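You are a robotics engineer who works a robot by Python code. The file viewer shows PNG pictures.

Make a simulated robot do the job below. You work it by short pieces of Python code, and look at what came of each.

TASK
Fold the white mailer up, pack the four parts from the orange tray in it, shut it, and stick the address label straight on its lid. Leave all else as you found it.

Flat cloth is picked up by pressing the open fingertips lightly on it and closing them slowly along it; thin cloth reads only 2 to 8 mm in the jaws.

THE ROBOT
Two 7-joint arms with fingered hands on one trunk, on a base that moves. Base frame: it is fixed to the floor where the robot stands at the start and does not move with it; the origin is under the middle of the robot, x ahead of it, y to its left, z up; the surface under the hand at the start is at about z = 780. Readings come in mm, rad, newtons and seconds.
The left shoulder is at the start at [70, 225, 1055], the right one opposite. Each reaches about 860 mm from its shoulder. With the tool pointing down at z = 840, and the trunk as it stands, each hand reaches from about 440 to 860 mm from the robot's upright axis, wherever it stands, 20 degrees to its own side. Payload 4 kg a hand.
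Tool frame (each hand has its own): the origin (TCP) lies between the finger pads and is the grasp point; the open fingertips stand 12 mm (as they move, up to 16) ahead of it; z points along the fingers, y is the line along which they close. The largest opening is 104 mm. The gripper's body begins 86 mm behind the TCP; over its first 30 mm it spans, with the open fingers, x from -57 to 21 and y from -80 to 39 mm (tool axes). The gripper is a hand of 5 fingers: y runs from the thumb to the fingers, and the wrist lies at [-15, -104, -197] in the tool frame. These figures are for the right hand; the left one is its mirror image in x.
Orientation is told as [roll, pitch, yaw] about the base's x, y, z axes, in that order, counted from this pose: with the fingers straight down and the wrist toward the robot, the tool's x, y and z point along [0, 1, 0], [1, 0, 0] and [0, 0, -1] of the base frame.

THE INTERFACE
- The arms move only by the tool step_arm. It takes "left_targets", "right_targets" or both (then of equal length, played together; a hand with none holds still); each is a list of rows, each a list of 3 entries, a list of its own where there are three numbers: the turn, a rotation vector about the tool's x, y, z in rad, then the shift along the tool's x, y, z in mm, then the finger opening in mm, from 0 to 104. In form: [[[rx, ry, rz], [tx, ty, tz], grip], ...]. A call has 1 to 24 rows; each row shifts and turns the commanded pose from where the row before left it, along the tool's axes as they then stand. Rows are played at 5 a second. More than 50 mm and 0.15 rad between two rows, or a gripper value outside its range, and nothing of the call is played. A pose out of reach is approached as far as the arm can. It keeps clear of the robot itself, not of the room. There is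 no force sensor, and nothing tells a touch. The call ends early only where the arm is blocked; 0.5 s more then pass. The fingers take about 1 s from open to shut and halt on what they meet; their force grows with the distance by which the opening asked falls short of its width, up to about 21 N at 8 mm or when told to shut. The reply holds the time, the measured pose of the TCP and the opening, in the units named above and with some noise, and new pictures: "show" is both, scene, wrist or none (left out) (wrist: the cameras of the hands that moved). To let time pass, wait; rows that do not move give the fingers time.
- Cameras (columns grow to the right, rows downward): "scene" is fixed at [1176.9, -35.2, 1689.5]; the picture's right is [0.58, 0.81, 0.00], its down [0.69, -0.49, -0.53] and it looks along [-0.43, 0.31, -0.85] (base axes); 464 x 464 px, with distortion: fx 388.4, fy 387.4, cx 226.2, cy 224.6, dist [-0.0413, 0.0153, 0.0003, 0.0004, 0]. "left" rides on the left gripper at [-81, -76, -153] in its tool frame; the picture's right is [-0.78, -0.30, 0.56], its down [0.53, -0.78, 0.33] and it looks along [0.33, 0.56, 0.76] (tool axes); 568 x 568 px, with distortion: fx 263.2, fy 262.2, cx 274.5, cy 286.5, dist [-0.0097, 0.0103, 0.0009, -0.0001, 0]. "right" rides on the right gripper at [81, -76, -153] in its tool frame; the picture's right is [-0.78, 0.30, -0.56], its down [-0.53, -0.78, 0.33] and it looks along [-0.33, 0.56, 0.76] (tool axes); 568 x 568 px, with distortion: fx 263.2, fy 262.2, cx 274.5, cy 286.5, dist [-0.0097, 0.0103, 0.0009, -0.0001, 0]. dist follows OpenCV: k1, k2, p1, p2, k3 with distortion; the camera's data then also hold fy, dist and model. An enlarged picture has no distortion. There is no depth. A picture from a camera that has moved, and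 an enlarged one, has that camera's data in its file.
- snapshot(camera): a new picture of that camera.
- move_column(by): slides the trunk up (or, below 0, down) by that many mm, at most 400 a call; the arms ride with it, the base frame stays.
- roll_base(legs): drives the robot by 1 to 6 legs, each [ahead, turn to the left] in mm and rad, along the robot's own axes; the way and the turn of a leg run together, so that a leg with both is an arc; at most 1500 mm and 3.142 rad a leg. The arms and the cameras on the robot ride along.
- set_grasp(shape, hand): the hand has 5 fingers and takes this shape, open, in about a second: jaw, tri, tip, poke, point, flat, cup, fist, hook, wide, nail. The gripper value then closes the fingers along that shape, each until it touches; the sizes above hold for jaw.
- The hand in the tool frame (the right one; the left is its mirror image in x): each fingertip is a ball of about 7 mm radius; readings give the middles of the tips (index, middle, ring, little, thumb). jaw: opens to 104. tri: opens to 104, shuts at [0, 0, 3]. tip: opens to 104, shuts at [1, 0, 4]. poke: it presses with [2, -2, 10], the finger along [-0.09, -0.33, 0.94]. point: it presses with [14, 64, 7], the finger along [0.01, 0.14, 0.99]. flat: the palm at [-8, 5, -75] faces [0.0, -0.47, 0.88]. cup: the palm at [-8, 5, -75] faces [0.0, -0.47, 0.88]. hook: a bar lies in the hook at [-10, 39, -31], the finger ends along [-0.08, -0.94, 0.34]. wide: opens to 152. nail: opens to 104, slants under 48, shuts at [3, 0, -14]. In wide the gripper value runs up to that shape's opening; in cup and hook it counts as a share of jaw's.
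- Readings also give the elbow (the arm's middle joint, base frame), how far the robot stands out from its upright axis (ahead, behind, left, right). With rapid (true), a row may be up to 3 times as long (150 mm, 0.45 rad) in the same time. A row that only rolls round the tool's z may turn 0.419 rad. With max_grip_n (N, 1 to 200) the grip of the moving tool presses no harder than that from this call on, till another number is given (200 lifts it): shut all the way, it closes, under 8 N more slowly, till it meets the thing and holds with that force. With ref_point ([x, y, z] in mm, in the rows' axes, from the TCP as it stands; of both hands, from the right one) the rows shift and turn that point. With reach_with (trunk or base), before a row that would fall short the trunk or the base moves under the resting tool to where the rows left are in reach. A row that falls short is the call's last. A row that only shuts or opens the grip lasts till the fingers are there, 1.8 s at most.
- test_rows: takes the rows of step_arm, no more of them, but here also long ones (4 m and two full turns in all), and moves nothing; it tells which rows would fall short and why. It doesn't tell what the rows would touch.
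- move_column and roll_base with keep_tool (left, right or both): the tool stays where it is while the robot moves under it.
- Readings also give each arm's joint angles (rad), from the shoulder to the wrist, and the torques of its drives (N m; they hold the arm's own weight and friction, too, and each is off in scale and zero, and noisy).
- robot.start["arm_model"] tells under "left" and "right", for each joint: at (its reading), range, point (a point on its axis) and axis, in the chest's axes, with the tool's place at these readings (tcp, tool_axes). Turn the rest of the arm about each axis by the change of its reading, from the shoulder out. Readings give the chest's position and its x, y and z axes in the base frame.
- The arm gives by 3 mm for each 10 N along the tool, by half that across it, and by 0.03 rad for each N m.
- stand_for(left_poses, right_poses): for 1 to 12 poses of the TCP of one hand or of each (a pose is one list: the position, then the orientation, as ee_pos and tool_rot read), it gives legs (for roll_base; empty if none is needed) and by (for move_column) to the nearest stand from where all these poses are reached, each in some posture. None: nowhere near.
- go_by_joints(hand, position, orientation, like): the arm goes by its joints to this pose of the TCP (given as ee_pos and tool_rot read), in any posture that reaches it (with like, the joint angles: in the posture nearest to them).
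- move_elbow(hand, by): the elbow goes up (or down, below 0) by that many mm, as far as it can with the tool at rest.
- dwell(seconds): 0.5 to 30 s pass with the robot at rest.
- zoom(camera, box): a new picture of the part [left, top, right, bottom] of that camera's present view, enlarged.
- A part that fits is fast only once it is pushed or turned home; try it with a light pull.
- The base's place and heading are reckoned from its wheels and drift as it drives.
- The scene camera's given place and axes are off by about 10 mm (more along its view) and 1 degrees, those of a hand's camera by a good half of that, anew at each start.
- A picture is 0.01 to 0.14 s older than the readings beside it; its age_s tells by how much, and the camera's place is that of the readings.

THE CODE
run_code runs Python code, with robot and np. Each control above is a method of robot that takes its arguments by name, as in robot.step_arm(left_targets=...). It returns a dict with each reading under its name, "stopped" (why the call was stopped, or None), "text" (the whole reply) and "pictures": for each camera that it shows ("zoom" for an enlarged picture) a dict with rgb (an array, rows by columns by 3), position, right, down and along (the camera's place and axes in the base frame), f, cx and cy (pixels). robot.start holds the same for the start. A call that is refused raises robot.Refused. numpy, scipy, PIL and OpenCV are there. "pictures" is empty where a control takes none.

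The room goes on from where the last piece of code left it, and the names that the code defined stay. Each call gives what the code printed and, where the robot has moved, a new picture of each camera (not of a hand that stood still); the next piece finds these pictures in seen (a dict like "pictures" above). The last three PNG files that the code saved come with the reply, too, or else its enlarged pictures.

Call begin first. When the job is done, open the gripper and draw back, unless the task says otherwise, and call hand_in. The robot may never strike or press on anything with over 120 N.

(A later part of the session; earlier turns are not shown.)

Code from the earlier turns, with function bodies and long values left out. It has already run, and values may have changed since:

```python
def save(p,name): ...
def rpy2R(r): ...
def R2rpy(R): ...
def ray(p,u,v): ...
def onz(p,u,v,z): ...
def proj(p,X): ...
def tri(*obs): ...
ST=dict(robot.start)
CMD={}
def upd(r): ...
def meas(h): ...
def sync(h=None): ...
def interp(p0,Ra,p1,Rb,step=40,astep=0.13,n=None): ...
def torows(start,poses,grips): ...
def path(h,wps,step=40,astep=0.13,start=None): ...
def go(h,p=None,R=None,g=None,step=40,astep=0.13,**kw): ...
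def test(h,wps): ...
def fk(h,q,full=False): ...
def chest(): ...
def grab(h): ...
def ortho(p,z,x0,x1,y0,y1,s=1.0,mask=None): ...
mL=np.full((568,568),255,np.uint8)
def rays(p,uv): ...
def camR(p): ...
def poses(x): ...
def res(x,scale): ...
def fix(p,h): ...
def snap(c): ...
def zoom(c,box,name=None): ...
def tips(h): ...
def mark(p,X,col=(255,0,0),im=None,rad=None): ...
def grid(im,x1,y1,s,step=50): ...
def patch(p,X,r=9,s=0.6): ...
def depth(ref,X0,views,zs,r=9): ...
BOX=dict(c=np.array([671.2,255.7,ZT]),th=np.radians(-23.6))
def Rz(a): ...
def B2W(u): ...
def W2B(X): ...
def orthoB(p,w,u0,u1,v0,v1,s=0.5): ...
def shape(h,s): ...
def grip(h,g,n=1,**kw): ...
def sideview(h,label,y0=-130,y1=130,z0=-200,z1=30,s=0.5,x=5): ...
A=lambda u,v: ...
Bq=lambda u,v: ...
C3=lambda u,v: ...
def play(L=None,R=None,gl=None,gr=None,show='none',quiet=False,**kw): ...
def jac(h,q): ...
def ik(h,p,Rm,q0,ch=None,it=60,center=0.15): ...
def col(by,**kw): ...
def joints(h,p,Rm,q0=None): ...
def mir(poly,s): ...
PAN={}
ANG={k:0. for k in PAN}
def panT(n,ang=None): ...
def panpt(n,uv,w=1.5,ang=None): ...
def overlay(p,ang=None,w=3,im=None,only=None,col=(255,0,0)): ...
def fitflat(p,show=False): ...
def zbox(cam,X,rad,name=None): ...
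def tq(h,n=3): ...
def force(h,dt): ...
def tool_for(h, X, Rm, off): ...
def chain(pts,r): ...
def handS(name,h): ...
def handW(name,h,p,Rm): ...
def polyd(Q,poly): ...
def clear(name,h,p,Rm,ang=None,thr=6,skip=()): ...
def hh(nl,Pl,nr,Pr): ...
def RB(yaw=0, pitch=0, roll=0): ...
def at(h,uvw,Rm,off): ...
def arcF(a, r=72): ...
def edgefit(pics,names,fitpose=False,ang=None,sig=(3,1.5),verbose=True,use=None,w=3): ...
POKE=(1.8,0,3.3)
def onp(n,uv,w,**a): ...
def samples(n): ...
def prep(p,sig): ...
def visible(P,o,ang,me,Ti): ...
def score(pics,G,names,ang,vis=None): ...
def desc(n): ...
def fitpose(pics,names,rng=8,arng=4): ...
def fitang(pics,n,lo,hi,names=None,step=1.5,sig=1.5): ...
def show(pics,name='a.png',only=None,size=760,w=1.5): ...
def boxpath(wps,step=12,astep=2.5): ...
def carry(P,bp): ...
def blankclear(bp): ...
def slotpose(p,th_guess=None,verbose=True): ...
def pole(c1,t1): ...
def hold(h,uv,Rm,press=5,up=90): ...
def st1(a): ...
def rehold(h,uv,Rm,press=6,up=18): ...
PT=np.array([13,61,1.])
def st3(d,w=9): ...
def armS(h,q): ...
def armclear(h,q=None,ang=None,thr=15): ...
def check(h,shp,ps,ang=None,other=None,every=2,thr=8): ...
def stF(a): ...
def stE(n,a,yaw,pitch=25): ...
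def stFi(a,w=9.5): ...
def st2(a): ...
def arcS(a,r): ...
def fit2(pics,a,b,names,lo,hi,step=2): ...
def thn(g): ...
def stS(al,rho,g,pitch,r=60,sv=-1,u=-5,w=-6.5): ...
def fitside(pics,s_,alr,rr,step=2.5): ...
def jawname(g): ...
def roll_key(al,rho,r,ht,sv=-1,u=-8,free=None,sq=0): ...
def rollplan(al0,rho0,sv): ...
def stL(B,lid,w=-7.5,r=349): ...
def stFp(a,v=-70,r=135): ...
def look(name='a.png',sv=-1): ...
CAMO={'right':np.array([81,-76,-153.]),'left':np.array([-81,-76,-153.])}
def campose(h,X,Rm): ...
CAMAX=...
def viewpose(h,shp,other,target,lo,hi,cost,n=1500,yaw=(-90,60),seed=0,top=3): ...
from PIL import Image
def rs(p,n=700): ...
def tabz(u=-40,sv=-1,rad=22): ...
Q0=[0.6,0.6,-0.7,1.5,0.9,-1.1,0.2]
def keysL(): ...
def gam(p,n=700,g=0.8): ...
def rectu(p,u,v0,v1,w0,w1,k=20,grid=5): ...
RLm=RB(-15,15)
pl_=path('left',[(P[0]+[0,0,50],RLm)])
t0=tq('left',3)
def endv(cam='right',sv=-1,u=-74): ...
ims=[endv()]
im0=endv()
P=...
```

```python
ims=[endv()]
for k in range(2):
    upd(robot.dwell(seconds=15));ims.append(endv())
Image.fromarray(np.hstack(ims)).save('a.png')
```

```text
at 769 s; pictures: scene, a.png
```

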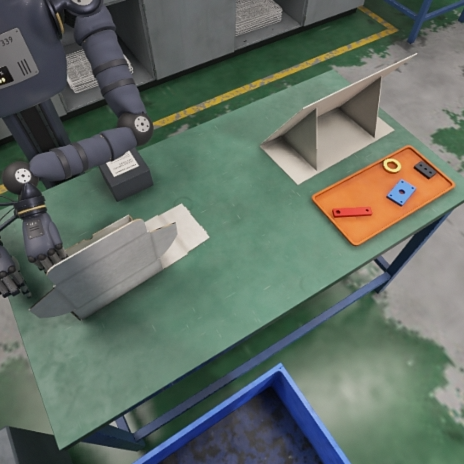

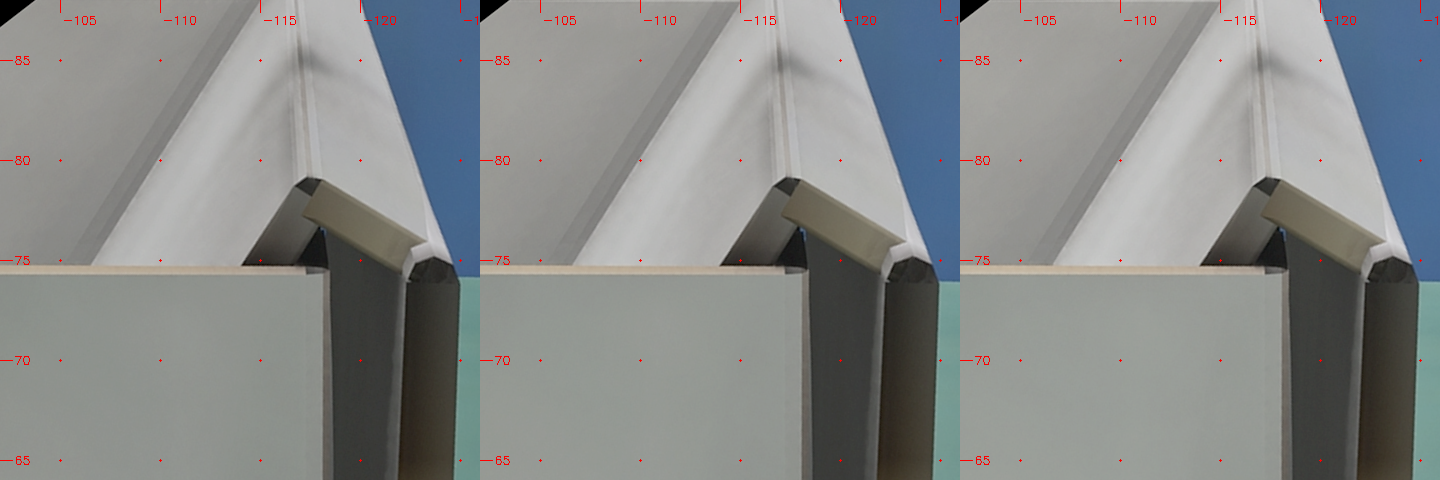

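```python
go('left',CMD['left'][0]+[0,0,50],quiet=True);go('left',CMD['left'][0]+[0,150,20],quiet=True)
shape('left','point')
pl=snap('left');z=zbox('scene',B2W([0,40,40]),260);pr=snap('right')
ANG.update(oR=88,sR=62,iR=85)
fitpose([z,pl,pr],['base','oL','iL','F'],rng=4,arng=2)
KB=[roll_key(90,rho,50-8*((rho-80)/100)**2,47-15*(rho-80)/100,-1) for rho in np.arange(135,181,5)]
for k in KB: print(W2B(k[0][0]),round(k[2],1),round(k[3],1),[c for c in clear(jawname(k[2]),'right',*k[0],k[1],thr=5) if c[1] not in('oR','iR','sR','eFR','eBR')])
show([pl,z])
```

```text
pose [638.8 -33.7 780. ] 1.42 score 212
[  -8.  -100.5   47.8] 42.5 8.1 []
[  -8.  -101.7   45.7] 39.5 5.8 []
[  -8.  -103.1   43.8] 36.4 3.5 []
[  -8.  -104.5   42.1] 33.1 1.4 []
[  -8.  -106.1   40.5] 29.7 -0.6 []
[  -8.  -107.8   39.1] 26.2 -2.4 []
[  -8.  -109.5   37.9] 22.7 -4.0 []
[  -8.  -111.2   36.9] 19.0 -5.3 []
[  -8.  -113.    36.1] 15.4 -6.2 []
[  -8.  -114.9   35.4] 11.7 -6.6 []
at 773 s; pictures: scene, left, a.png
```

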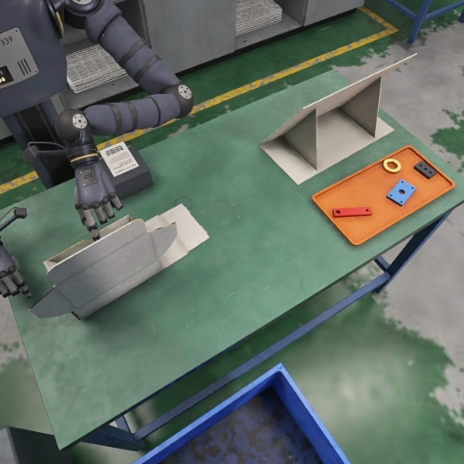

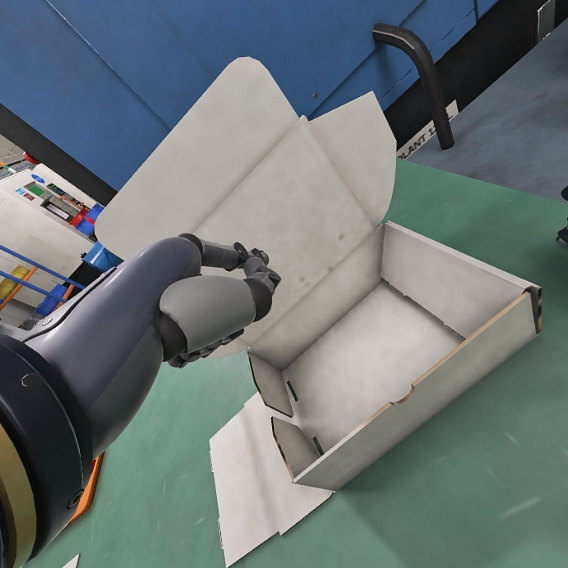

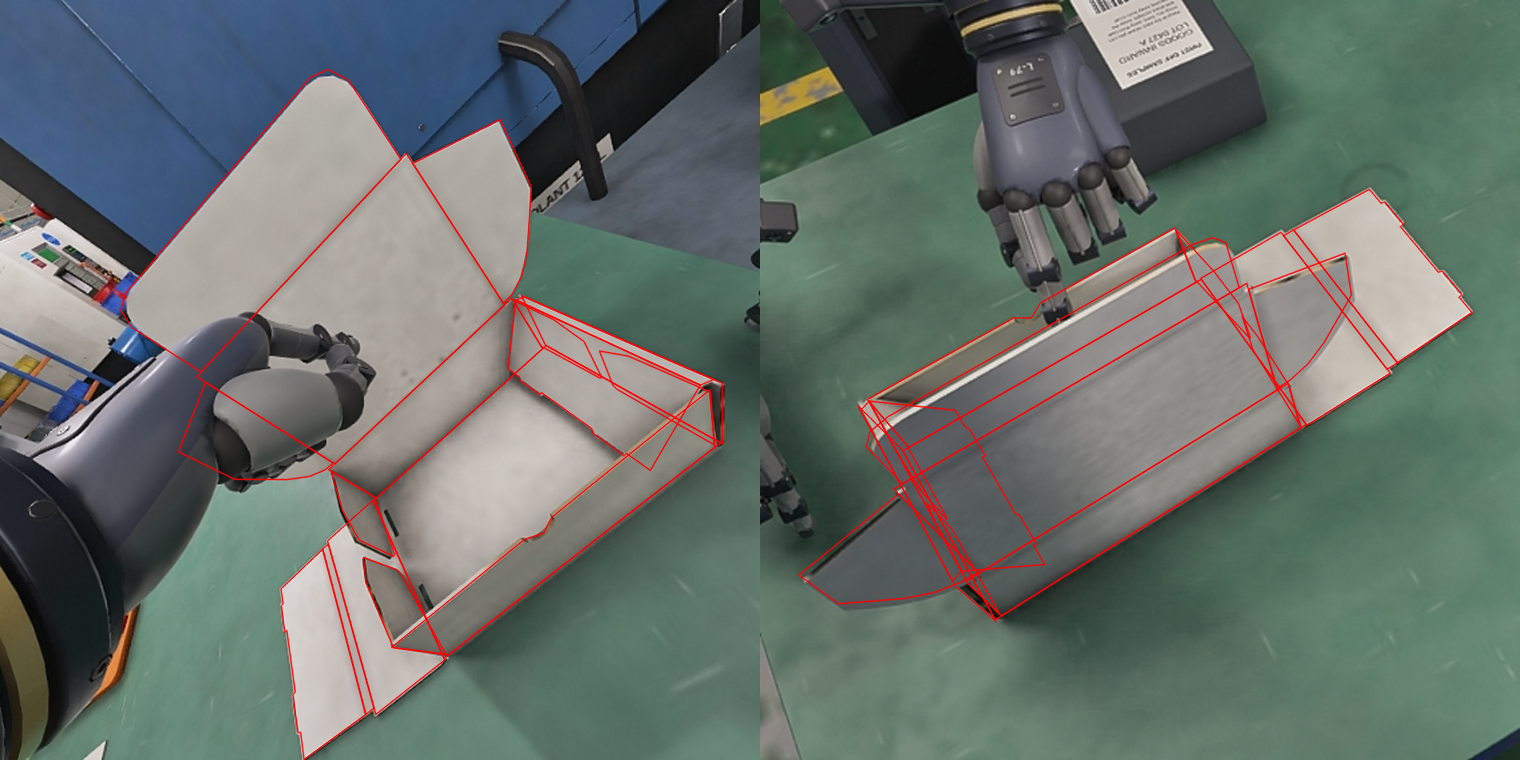

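```python
go('right',CMD['right'][0]+[-20,0,110],quiet=True)
shape('right','jaw');grip('right',70,quiet=True)
P0=KB[0][0];pre=(P0[0]+Rz(BOX['th'])@[0,2,75],P0[1])
pr_=path('right',[([590,-200,930],RB(60,15)),pre],step=35);check('right','jaw104',pr_,other='point');play(R=pr_)
go('right',P0[0]+Rz(BOX['th'])@[0,2,0],P0[1],g=66,step=15,quiet=True)
play(R=[KB[0][0]]*2,gr=[55,46],quiet=True)
ks=[k for k in KB[1:] for _ in range(2)]
play(R=[k[0] for k in ks],gr=[k[2] for k in ks])
print(W2B(np.array(tips('right'))))
a=zbox('left',B2W([30,-111,5]),35);b=zbox('right',B2W([-73,-114,70]),20)
Image.fromarray(np.hstack([gam(a),gam(b)])).save('a.png')
```

```text
checked 14 q end [ 1.3  0.8 -1.5  1.5  2.1 -1.  -1.2]
right pos [ 634.  -132.6  902.8] err [ 0.7 -0.2  0. ] aerr 0.004 grip 69.7 q [ 1.4  0.8 -1.6  1.5  2.2 -0.9 -1.2]
right pos [ 633.7 -147.3  817.9] err [0.  1.5 2.5] aerr 0.004 grip 14.3 q [ 1.4  0.7 -1.8  1.4  2.  -0.9 -1.1]
[[ -13.3 -101.2   33.6]
 [   2.7 -101.    33.4]
 [  20.4 -100.5   35.8]
 [  35.3 -100.5   48.1]
 [  -9.  -120.3   38.5]]
at 786 s; pictures: scene, right, a.png
```

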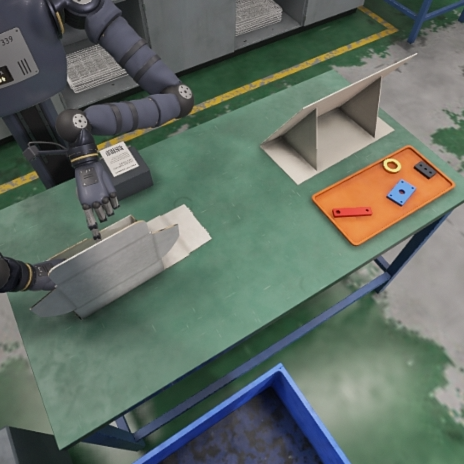

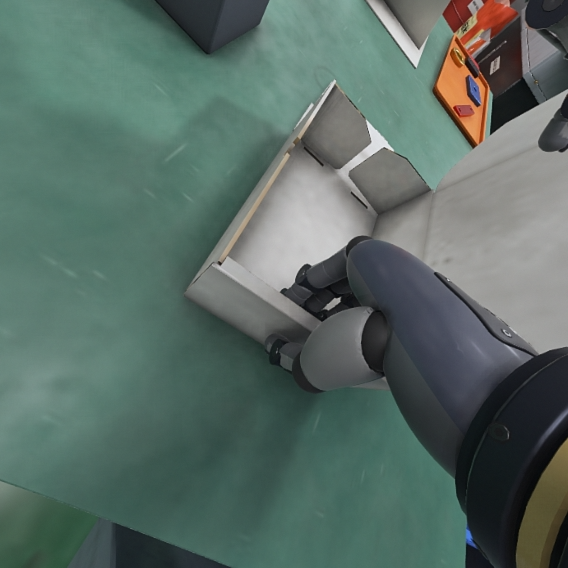

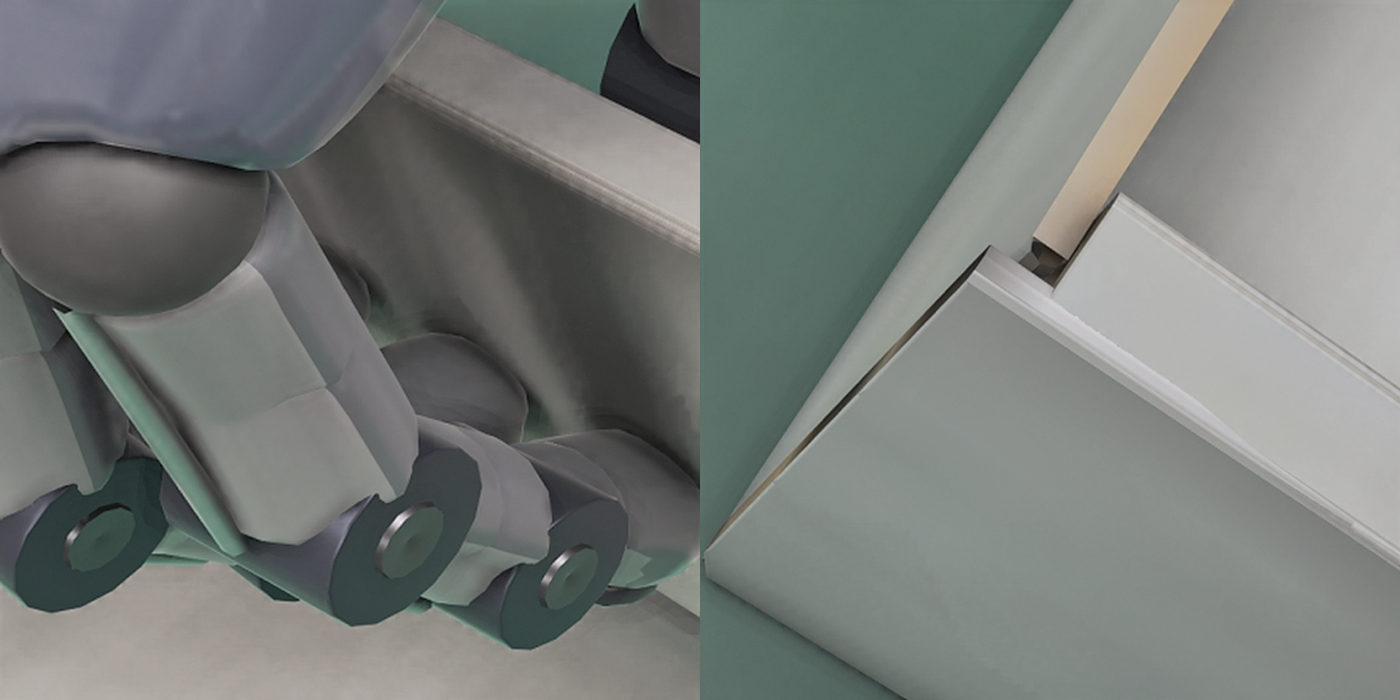

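```python
ANG.update(oR=90,sR=75,iR=105)
pl=snap('left');z=zbox('scene',B2W([0,40,40]),260);pr=snap('right')
BOX['c']=BOX['c']+[0,6,0]
fitpose([z,pl,pr],['base','oL','iL','F'],rng=4,arng=2)
print(W2B(np.array(tips('right'))))
a=zbox('left',B2W([-40,-111,5]),30)
show([pl,a],only=['base','F','oL','iL'])
```

```text
pose [640.7 -29.7 780. ] 0.53 score 289
[[ -13.6 -105.4   33.6]
 [   2.4 -105.    33.4]
 [  20.1 -104.2   35.8]
 [  35.  -104.    48.1]
 [  -9.1 -124.4   38.5]]
at 786 s; pictures: a.png
```

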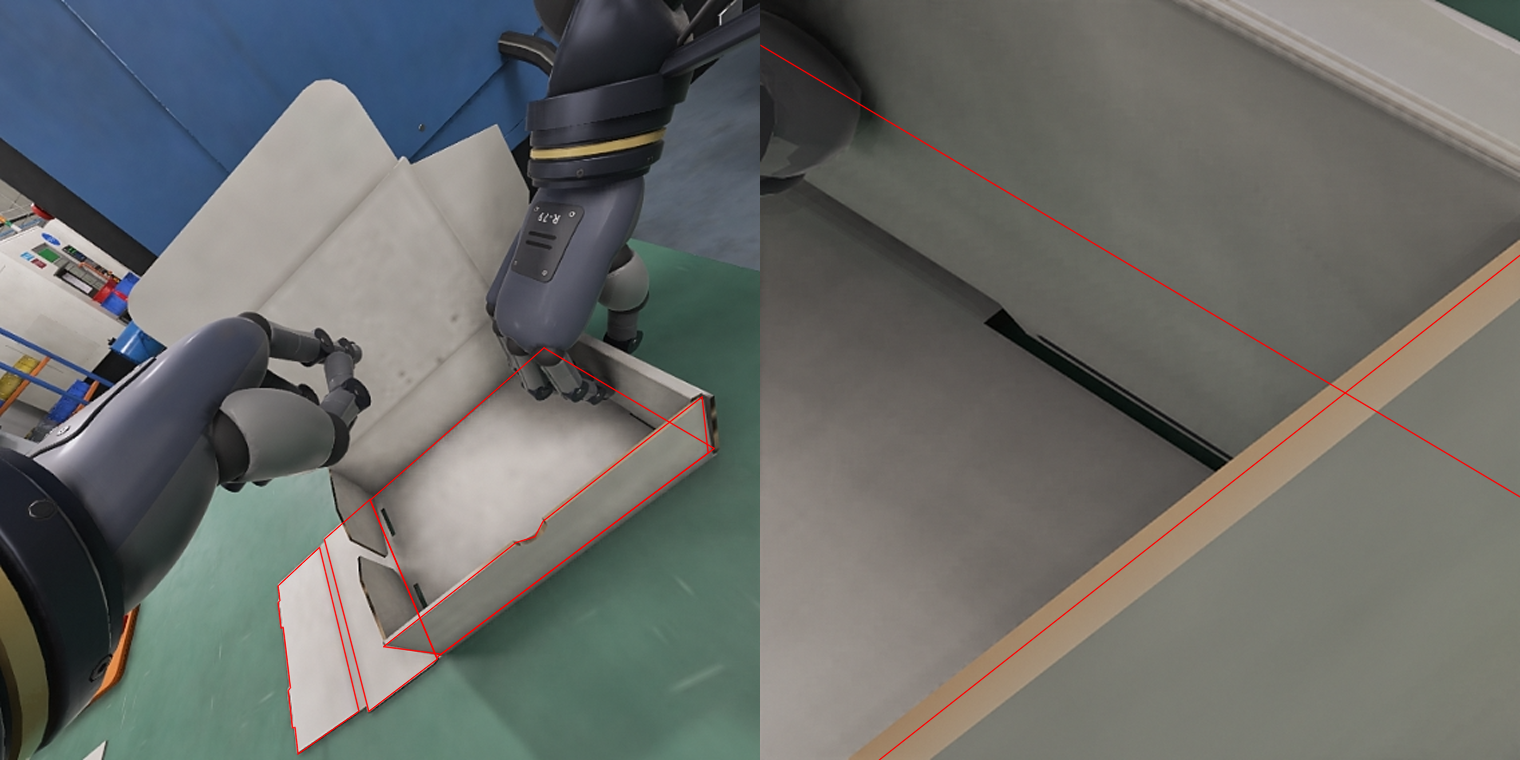

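```python
RL=RB(0,-3)
P=at('left',[-50,-112,92],RL,PT)
pl_=path('left',[(P[0]+[-30,50,40],RL),(P[0]+[-5,0,20],RL),P],step=25);check('left','point',pl_,other='jaw0',every=1)
print(hh('point',at('left',[-50,-112,82],RL,PT),'jaw0',CMD['right']))
```

```text
3 [539.7 -51.2 925.9] ['ik e 0.00 mg 0.11']
  4 [520.3 -65.5 921. ] ['ik e 0.00 mg 0.04']
  5 [500.8 -79.7 916.2] ['ik e 0.02 mg 0.00']
  6 [509.1 -96.4 909.5] ['ik e 0.00 mg 0.04']
  7 [ 517.5 -113.   902.9] ['ik e 0.00 mg 0.08']
  8 [ 525.8 -129.7  896.2] [(18, 'index', 'palm'), 'ik e 0.00 mg 0.13']
  9 [ 530.8 -129.7  876.2] [(18, 'index', 'palm')]
checked 10 q end [ 1.  -0.  -1.4  1.7  0.4 -1.8  1.5]
(20, 'index', 'palm')
at 786 s; pictures: none, as the robot has not moved
```

```python
for yaw in (0,-15,-30,-45):
  for pitch,roll in ((-3,0),(10,0),(-3,-15),(-3,15)):
    Rm=RB(yaw,pitch,roll);P=at('left',[-52,-112,83],Rm,PT);q,e,mg,el=ik('left',*P,ST['left_joint angles'],it=30)
    print(yaw,pitch,roll,round(e,3),round(mg,2),hh('point',P,'jaw0',CMD['right']),[c for c in clear('point','left',*P,thr=10) if c[0]!='index'])
```

```text
0 -3 0 0.0 0.17 (22, 'index', 'palm') []
0 10 0 0.0 0.23 (24, 'index', 'index') []
0 -3 -15 0.0 0.39 (21, 'index', 'palm') []
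0 -3 15 0.0 0.03 (17, 'palm', 'cam') []
-15 -3 0 0.0 0.34 (21, 'index', 'palm') []
-15 10 0 0.0 0.42 (25, 'index', 'index') []
-15 -3 -15 0.0 0.57 (18, 'index', 'palm') []
-15 -3 15 0.0 0.16 (23, 'index', 'thumb') []
-30 -3 0 0.0 0.53 (21, 'index', 'palm') []
-30 10 0 0.0 0.58 (25, 'index', 'index') []
-30 -3 -15 0.0 0.67 (15, 'index', 'palm') []
-30 -3 15 0.0 0.33 (24, 'index', 'thumb') []
-45 -3 0 0.0 0.65 (16, 'ring', 'palm') []
-45 10 0 0.0 0.6 (23, 'ring', 'palm') []
-45 -3 -15 0.0 0.72 (11, 'index', 'palm') []
-45 -3 15 0.0 0.52 (23, 'ring', 'palm') []
at 786 s; pictures: none, as the robot has not moved
```

```python
RL=RB(-20,3)
P=at('left',[-52,-112,92],RL,PT)
pl_=path('left',[(P[0]+[-15,50,40],RL),(P[0]+[-3,5,20],RL),P],step=25);check('left','point',pl_,other='jaw0',every=2)
play(L=pl_);t0=tq('left',3);print(W2B(np.array(tips('left'))[0]))
def topv(): return gam(zbox('right',B2W([-66,-114,74]),22),480)
ims=[topv()]
for w in (80,72,66):
    go('left',*at('left',[-52,-112,w],RL,PT),step=3,quiet=True)
    print(w,W2B(np.array(tips('left'))[0]),force('left',tq('left',2)-t0).round(1))
ims.append(topv())
for g in (15,19,26,40):
    grip('right',g,2,quiet=True);print(g,ST['right_grip_width'],W2B(np.array(tips('left'))[0]),force('left',tq('left',2)-t0).round(1));ims.append(topv())
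Image.fromarray(np.vstack([np.hstack(ims[:3]),np.hstack(ims[3:])])).save('a.png')
```

```text
6 [529.6 -89.6 896.5] [(22, 'index', 'palm')]
  8 [ 536.6 -109.6  869.8] [(22, 'index', 'palm')]
checked 9 q end [ 0.8  0.1 -1.3  1.9  0.2 -1.6  1.1]
left pos [ 536.1 -111.5  870.3] err [-0.5 -1.9  0.5] aerr 0.005 grip 0.0 q [ 0.8  0.1 -1.3  1.9  0.2 -1.6  1.1]
[ -53.7 -112.7   90.4]
80 [ -54.7 -114.1   83.4] [-0.7  0.8  0.2]
72 [ -50.5 -117.7   82.4] [ -1.3   0.1 -10.6]
66 [ -50.9 -116.6   84.1] [ -1.2  -1.3 -18.9]
15 16.1 [ -51.6 -116.2   83.4] [ -2.4   0.3 -17.8]
19 19.5 [ -52.3 -116.6   83.4] [ -1.6  -0.1 -19.3]
26 25.5 [ -53.5 -117.3   84.3] [ -1.7   0.5 -19.7]
40 40.1 [ -52.7 -117.2   83.5] [ -1.3   0.2 -19. ]
at 804 s; pictures: scene, right, left, a.png
```

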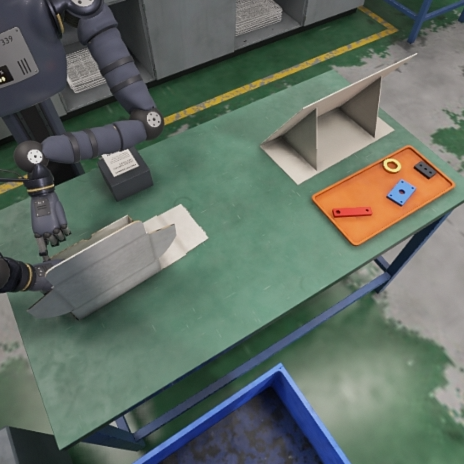

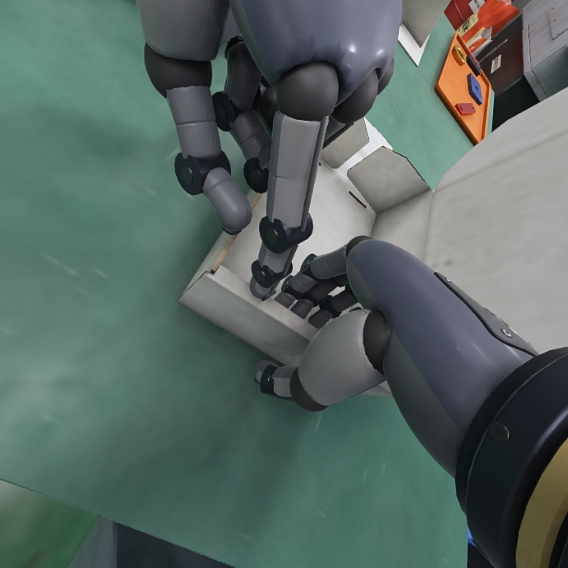

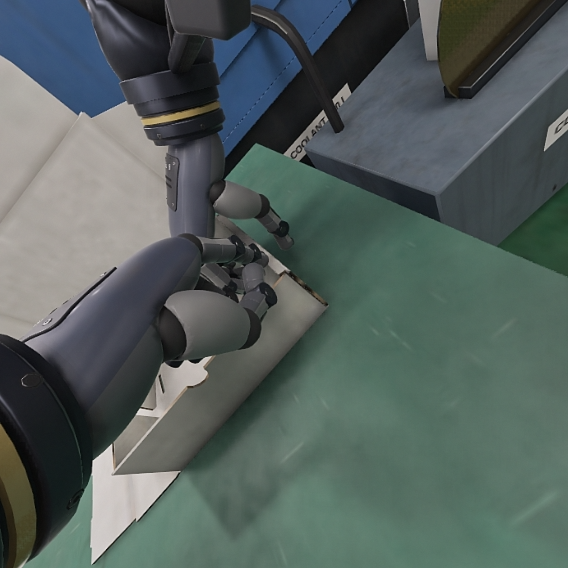

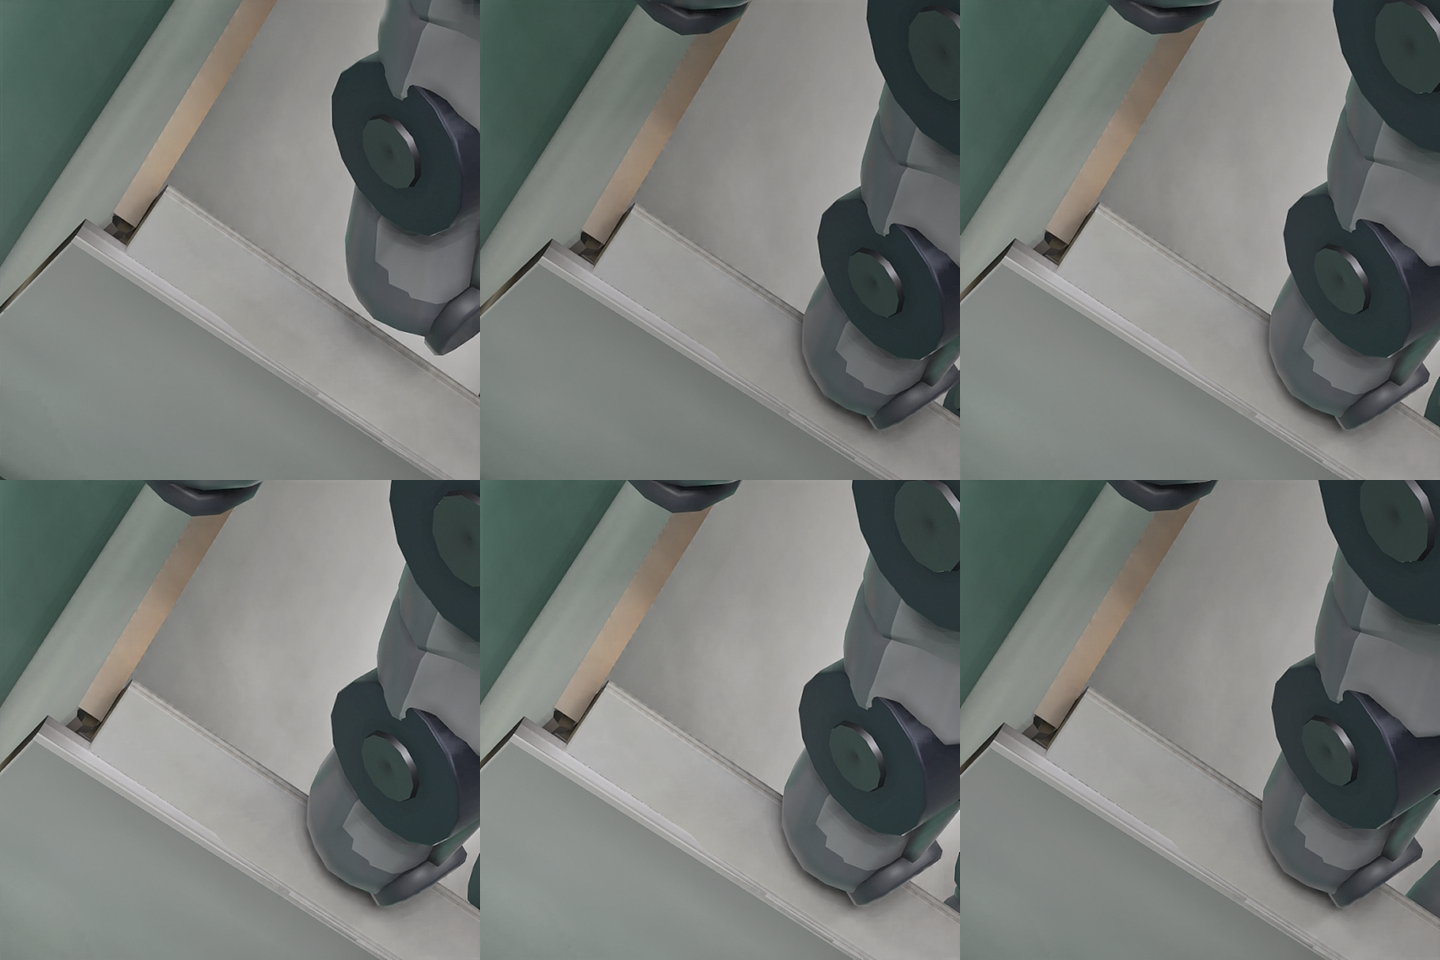

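```python
grip('right',64,2,quiet=True)
go('right',CMD['right'][0]+[0,-8,30],step=15,quiet=True)
P1=(CMD['right'][0]+[6,-14,45],CMD['right'][1])
PV=campose('right',B2W((-205,-118,98)),RB(0,40))
pr_=path('right',[P1,(P1[0]+[0,-80,10],P1[1]),(PV[0]+[0,-25,70],PV[1]),PV],step=25)
check('right','jaw104',pr_,other='point',every=2)
```

```text
16 [ 603.9 -253.4  884.1] [(20, 'cam', 'cam')]
  18 [ 597.4 -253.9  881.1] [(6, 'cam', 'cam')]
  22 [ 594.1 -229.1  809.6] [('thumb', 'table', -17)]
checked 23 q end [ 0.   0.9 -0.8  2.  -0.9 -0.8  1.7]
at 807 s; pictures: scene, right, left
```

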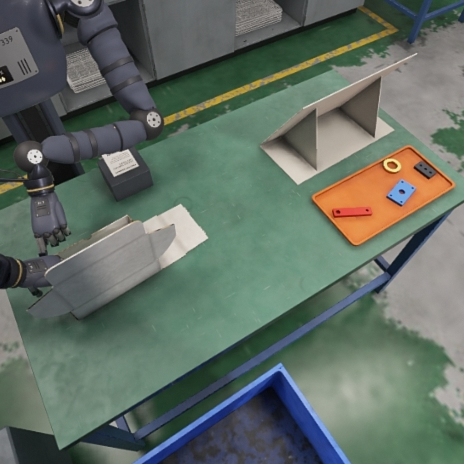

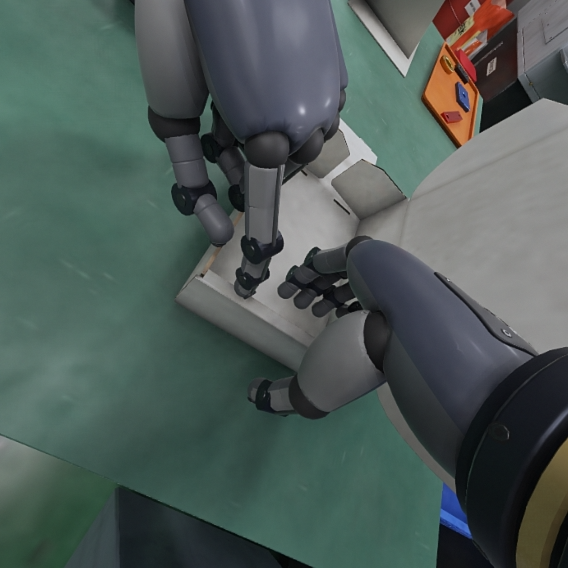

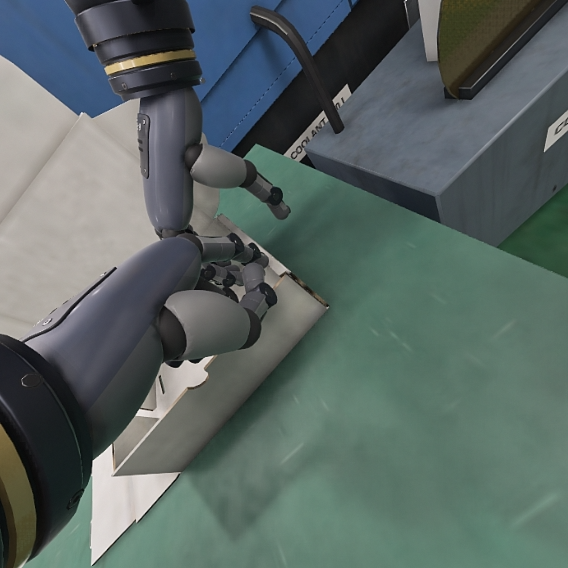

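```python
pr_=path('right',[P1,(P1[0]+[0,-90,10],P1[1])],step=25);check('right','jaw104',pr_,other='point',every=2);play(R=pr_,quiet=True)
shape('right','poke')
pr_=path('right',[(PV[0]+[10,-75,35],PV[1]),(PV[0]+[0,-50,0],PV[1]),PV],step=25)
check('right','poke',pr_,other='point',every=1)
play(R=pr_)
print(W2B(np.array(tips('left'))[0]),force('left',tq('left',2)-t0).round(1))
def endv(cam='right',sv=-1,u=-74,k=20):
    a=zbox(cam,B2W([u,116*sv,72]),22)
    return rectu(a,u,*((-130,-102) if sv<0 else (102,130)),62,90,k)
Image.fromarray(endv(k=26)).save('a.png')
```

```text
checked 6 q end [ 1.4  0.9 -1.6  1.4  2.  -1.2 -1.2]
checked 19 q end [-0.3  0.4 -0.3  2.  -0.7 -0.5  1.1]
right pos [ 594.2 -229.7  811.9] err [ 0.1 -0.6  2.3] aerr 0.005 grip 0.0 q [-0.2  0.6 -0.4  2.  -0.8 -0.6  1.3]
[ -52.4 -116.7   83.9] [  0.1  -0.2 -20. ]
at 816 s; pictures: scene, right, left, a.png
```

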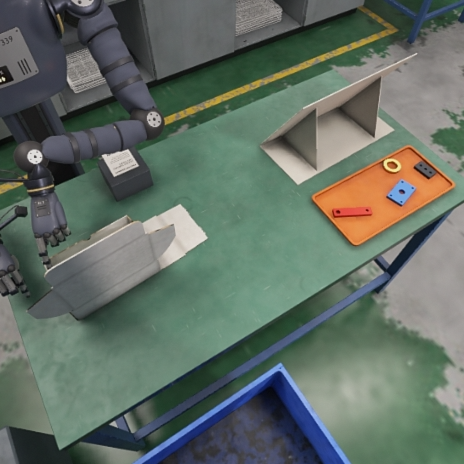

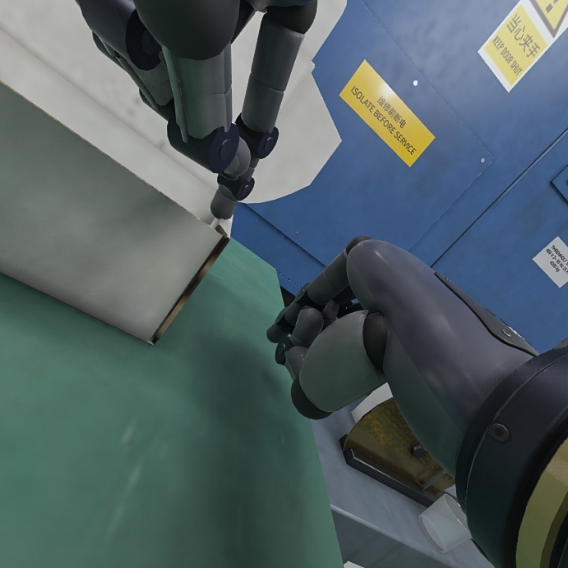

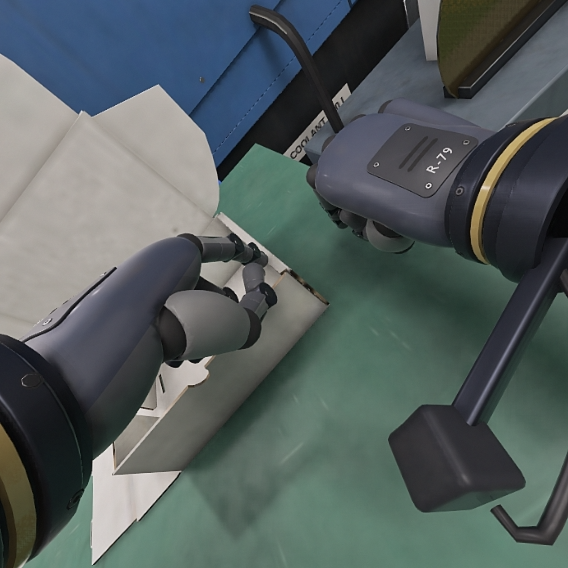

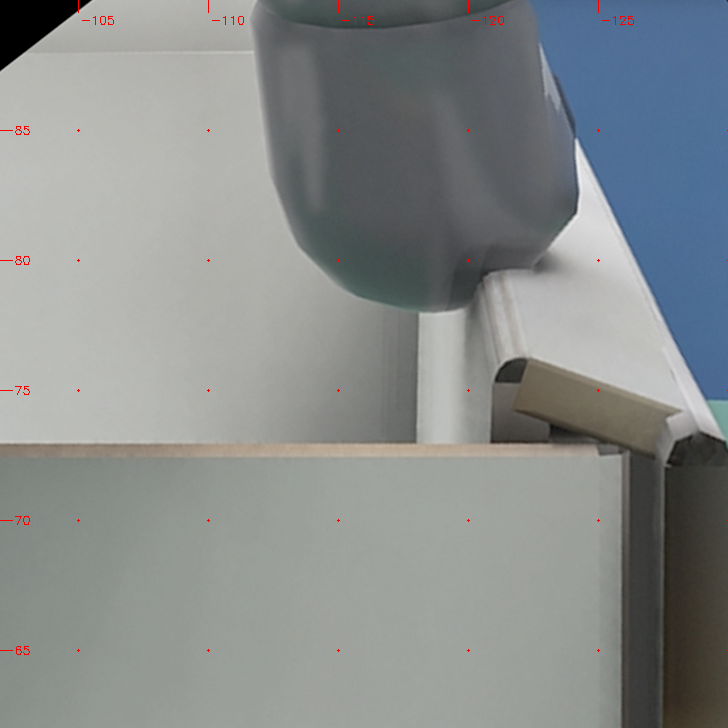

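```python
upd(robot.dwell(seconds=10))
ims=[endv()]
go('left',*at('left',[-52,-113,90],RL,PT),step=3,quiet=True)
ims.append(endv())
pl=snap('left');z=zbox('scene',B2W([0,40,40]),260);pr=snap('right')
BOX['c']=BOX['c']+[0,-6,0]
fitpose([z,pl,pr],['base','oL','iL','F'],rng=4,arng=2)
ims.append(endv())
Image.fromarray(np.hstack(ims)).save('a.png')
```

```text
pose [636.2 -38.7 780. ] 0.66 score 204
at 828 s; pictures: scene, left, a.png
```

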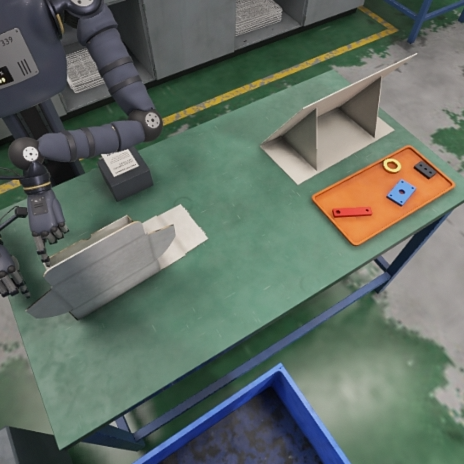

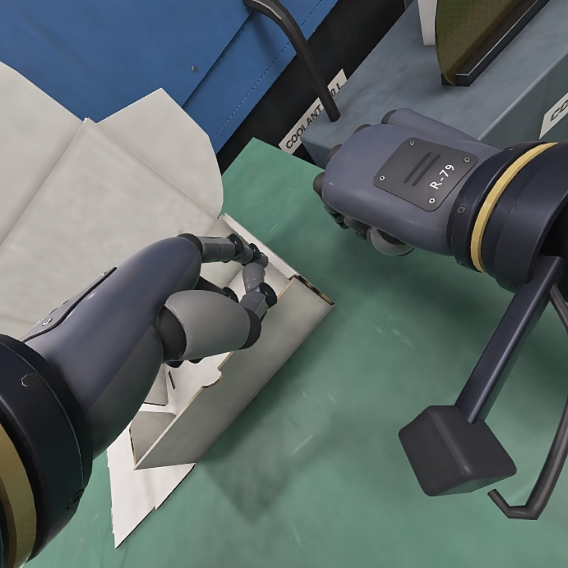

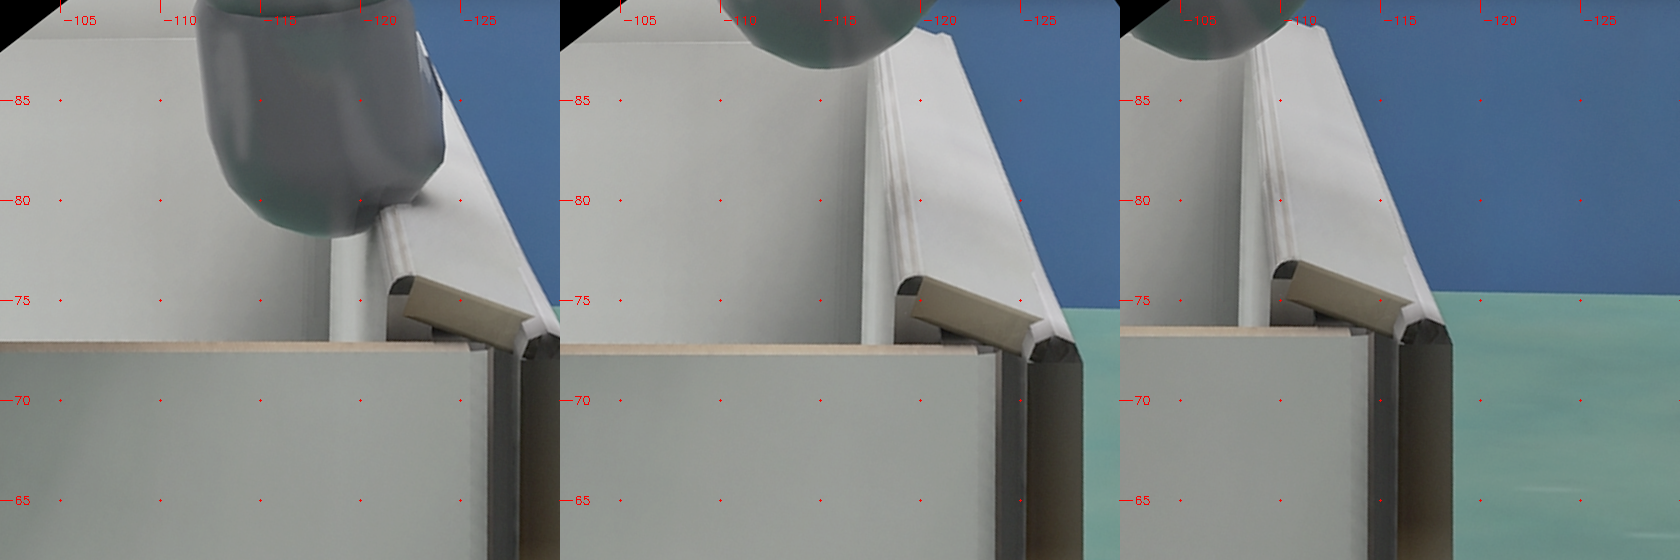

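```python
BOX['c']=BOX['c']+[0,-0.5,0];ANG.update(oR=90,sR=70,iR=110)
def pinchP(sv,pitch,wf,g=12,u=-5,vf=102.5):
    return at('right' if sv<0 else 'left',[u,sv*vf,wf],RB(-sv*90,pitch),(0,g/2+7,3.5))
for pitch in (0,10,18,25):
    P=pinchP(-1,pitch,24);print(pitch,W2B(P[0]),[c for c in clear('jaw0','right',*P,thr=6) if c[1] in('sR','table','base','lid','dR','B','F')],[c for c in clear('jaw104','right',*P,thr=6)])
PP=pinchP(-1,15,24)
Ti={k:np.linalg.inv(panT(k)) for k in PAN}
for yaw in (-20,-35,-50,-65,-80):
  for pitch,roll in ((3,0),(15,0),(15,15),(25,10)):
    Rm=RB(yaw,pitch,roll);P=at('left',[-55,-112,83],Rm,PT);q,e,mg,el=ik('left',*P,ST['left_joint angles'],it=30)
    cb=W2B(P[0]+Rm@CAMO['left']);c=CAMAX['left']@(Rm.T@(B2W([-35,-110,3])-B2W(cb)));u_,v_=263*c[0]/c[2]+274.5,262*c[1]/c[2]+286.5
    print(yaw,pitch,roll,round(mg,2),hh('point',P,'jaw104',PP),cb.round(),visible(np.array([[-35,-108,4.]]),cb,ANG,None,Ti)[0],(round(u_),round(v_)),mL[int(v_),int(u_)])
```

```text
0 [  -5.  -115.5   27.5] [] []
10 [  -5.  -115.9   25.2] [('index', 'sR', -2), ('ring', 'sR', 3), ('little', 'sR', -2)] [('thumb', 'table', 6)]
18 [  -5.  -115.9   23.3] [('index', 'sR', -7), ('middle', 'sR', 4), ('ring', 'sR', -4), ('little', 'sR', -8)] [('thumb', 'table', -4)]
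25 [  -5.  -115.8   21.7] [('index', 'sR', -6), ('middle', 'sR', -3), ('ring', 'sR', -6), ('little', 'sR', -9)] [('index', 'sR', 5), ('index', 'iR', 5), ('thumb', 'table', -12)]
-20 3 0 0.41 (25, 'index', 'palm') [-214. -126.  230.] False (299, 287) 255
-20 15 0 0.53 (28, 'index', 'palm') [-240. -117.  196.] False (305, 300) 255
-20 15 15 0.34 (30, 'index', 'index') [-249. -142.  175.] False (321, 289) 255
-20 25 10 0.51 (30, 'index', 'index') [-261. -124.  152.] False (321, 304) 255
-35 3 0 0.6 (25, 'index', 'palm') [-213.  -85.  230.] False (296, 291) 255
-35 15 0 0.56 (28, 'index', 'palm') [-235.  -69.  196.] False (302, 304) 255
-35 15 15 0.58 (31, 'index', 'palm') [-251.  -91.  175.] False (319, 294) 255
-35 25 10 0.57 (31, 'index', 'index') [-257.  -70.  152.] False (318, 308) 255
-50 3 0 0.66 (25, 'index', 'palm') [-200.  -45.  230.] False (295, 295) 255
-50 15 0 0.6 (27, 'index', 'palm') [-218.  -24.  196.] False (300, 308) 255
-50 15 15 0.57 (31, 'index', 'palm') [-238.  -41.  175.] False (318, 299) 255
-50 25 10 0.58 (31, 'index', 'index') [-239.  -19.  152.] False (316, 313) 255
-65 3 0 0.73 (24, 'index', 'palm') [-178.   -9.  230.] False (294, 300) 255
-65 15 0 0.72 (26, 'index', 'palm') [-189.   15.  196.] False (299, 313) 255
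-65 15 15 0.63 (30, 'index', 'palm') [-214.    4.  175.] False (317, 303) 255
-65 25 10 0.68 (30, 'index', 'palm') [-209.   25.  152.] False (315, 317) 255
-80 3 0 0.72 (19, 'middle', 'index') [-147.   19.  230.] True (295, 304) 255
-80 15 0 0.82 (20, 'ring', 'middle') [-152.   46.  196.] False (299, 317) 255
-80 15 15 0.76 (26, 'middle', 'index') [-178.   41.  175.] False (318, 307) 255
-80 25 10 0.7 (23, 'middle', 'index') [-168.   60.  152.] False (315, 321) 255
at 828 s; pictures: none, as the robot has not moved
```

```python
RL=RB(-35,3)
go('left',*at('left',[-55,-110,94],RL,PT),step=10,quiet=True)
go('left',*at('left',[-55,-110,87],RL,PT),step=3,quiet=True)
t0=tq('left',3)
def avgtip(h,k=0,n=6):
    o=[]
    for i in range(n): snap('scene');o.append(np.array(tips(h))[k])
    return W2B(np.mean(o,0)).round(1)
print(avgtip('left'))
a=zbox('right',B2W([-60,-112,78]),25)
Image.fromarray(np.hstack([rectu(a,-55,-128,-98,66,96,22),rectu(a,-74,-128,-98,62,92,22)])).save('a.png')
```

```text
[ -57.  -110.7   88.7]
at 831 s; pictures: scene, left, a.png
```

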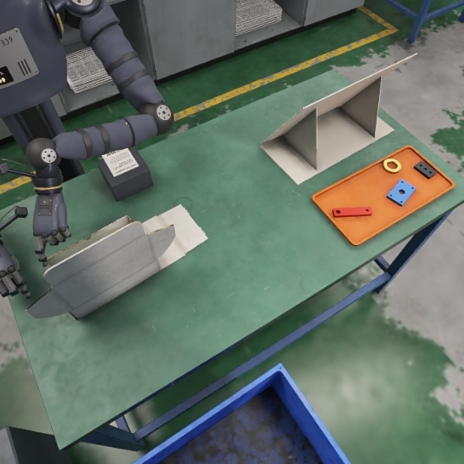

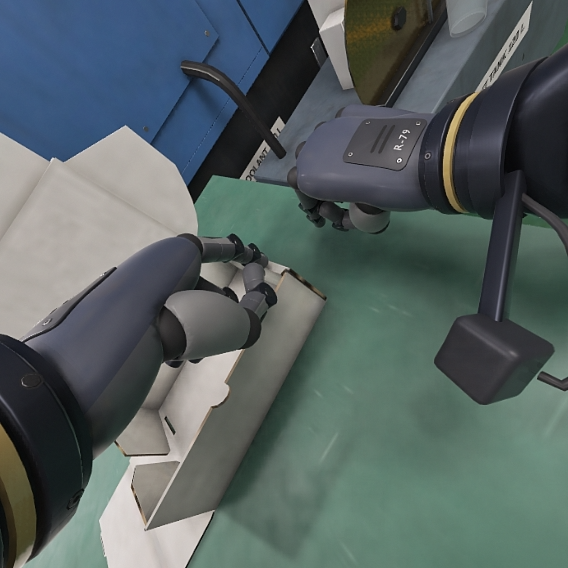

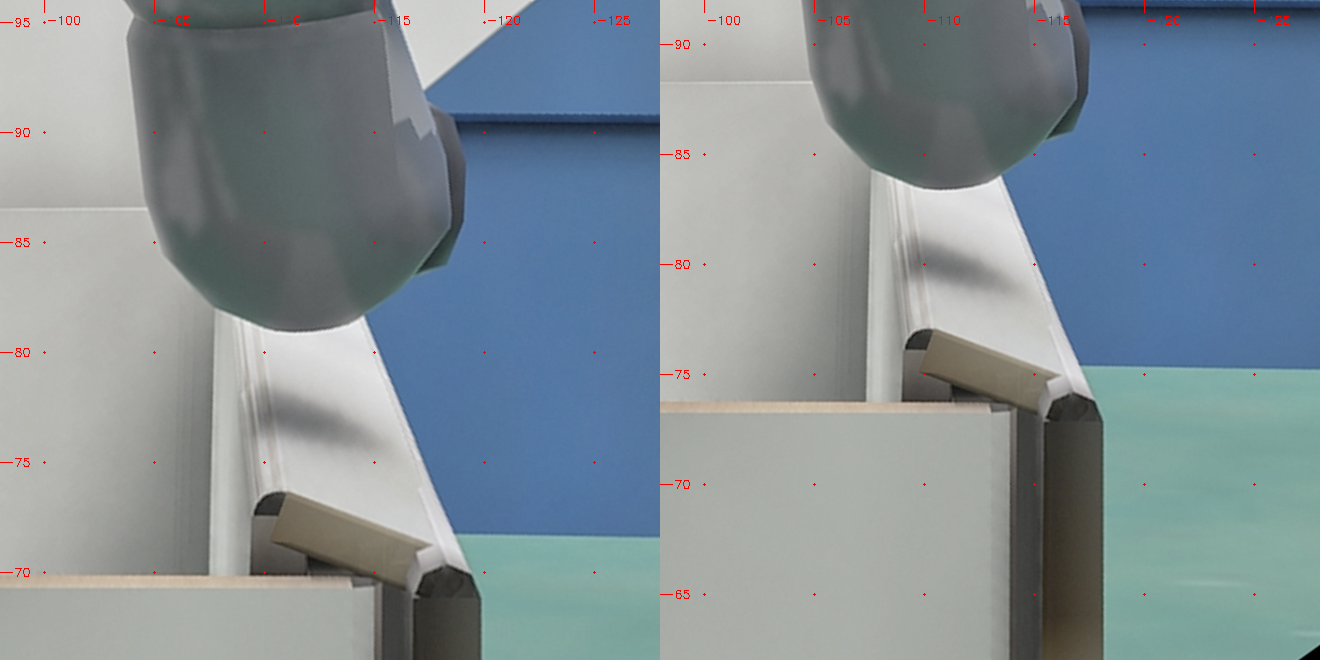

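```python
for v,w in ((-109.3,82),(-108.8,76),(-108.3,71)):
    go('left',*at('left',[-55,v,w],RL,PT),step=3,quiet=True)
print(avgtip('left'),force('left',tq('left',2)-t0).round(1))
a=zbox('right',B2W([-60,-112,78]),25);im1=rectu(a,-74,-128,-98,62,92,22)
PP=at('right',[-3,-116,23.5],RB(90,0),(0,0,0))
pr_=path('right',[(PV[0]+[0,-50,0],PV[1]),(PV[0]+[10,-85,45],PV[1]),(PP[0]+[0,-100,95],PP[1])],step=25)
check('right','poke',pr_,other='point',every=1)
pr2=path('right',[(PP[0]+[0,0,85],PP[1]),PP],step=20,start=pr_[-1]);
for P in pr2: print(hh('point',CMD['left'],'jaw104',P),clear('jaw104','right',*P,thr=8),end=';')
Image.fromarray(im1).save('a.png')
```

```text
[ -55.1 -114.    83. ] [ -0.9   1.1 -10.8]
  13 [ 621.5 -280.4  879.7] ['ik e 0.14 mg 0.00']
  14 [ 623.7 -276.2  882.8] ['ik e 0.10 mg 0.00']
  15 [ 625.8 -272.   886. ] ['ik e 0.00 mg 0.00']
  16 [ 628.  -267.8  889.1] ['ik e 0.00 mg 0.06']
  17 [ 630.2 -263.6  892.2] ['ik e 0.00 mg 0.15']
checked 20 q end [ 1.8  0.9 -2.2  1.4 -0.6  0.9  1.6]
(47, 'index', 'index') [];(39, 'index', 'index') [];(36, 'index', 'index') [];(37, 'index', 'index') [];(39, 'palm', 'index') [];(34, 'palm', 'index') [];(36, 'palm', 'index') [];(35, 'palm', 'palm') [];(35, 'palm', 'palm') [];(34, 'index', 'palm') [];(30, 'index', 'palm') [];
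at 835 s; pictures: scene, left, a.png
```

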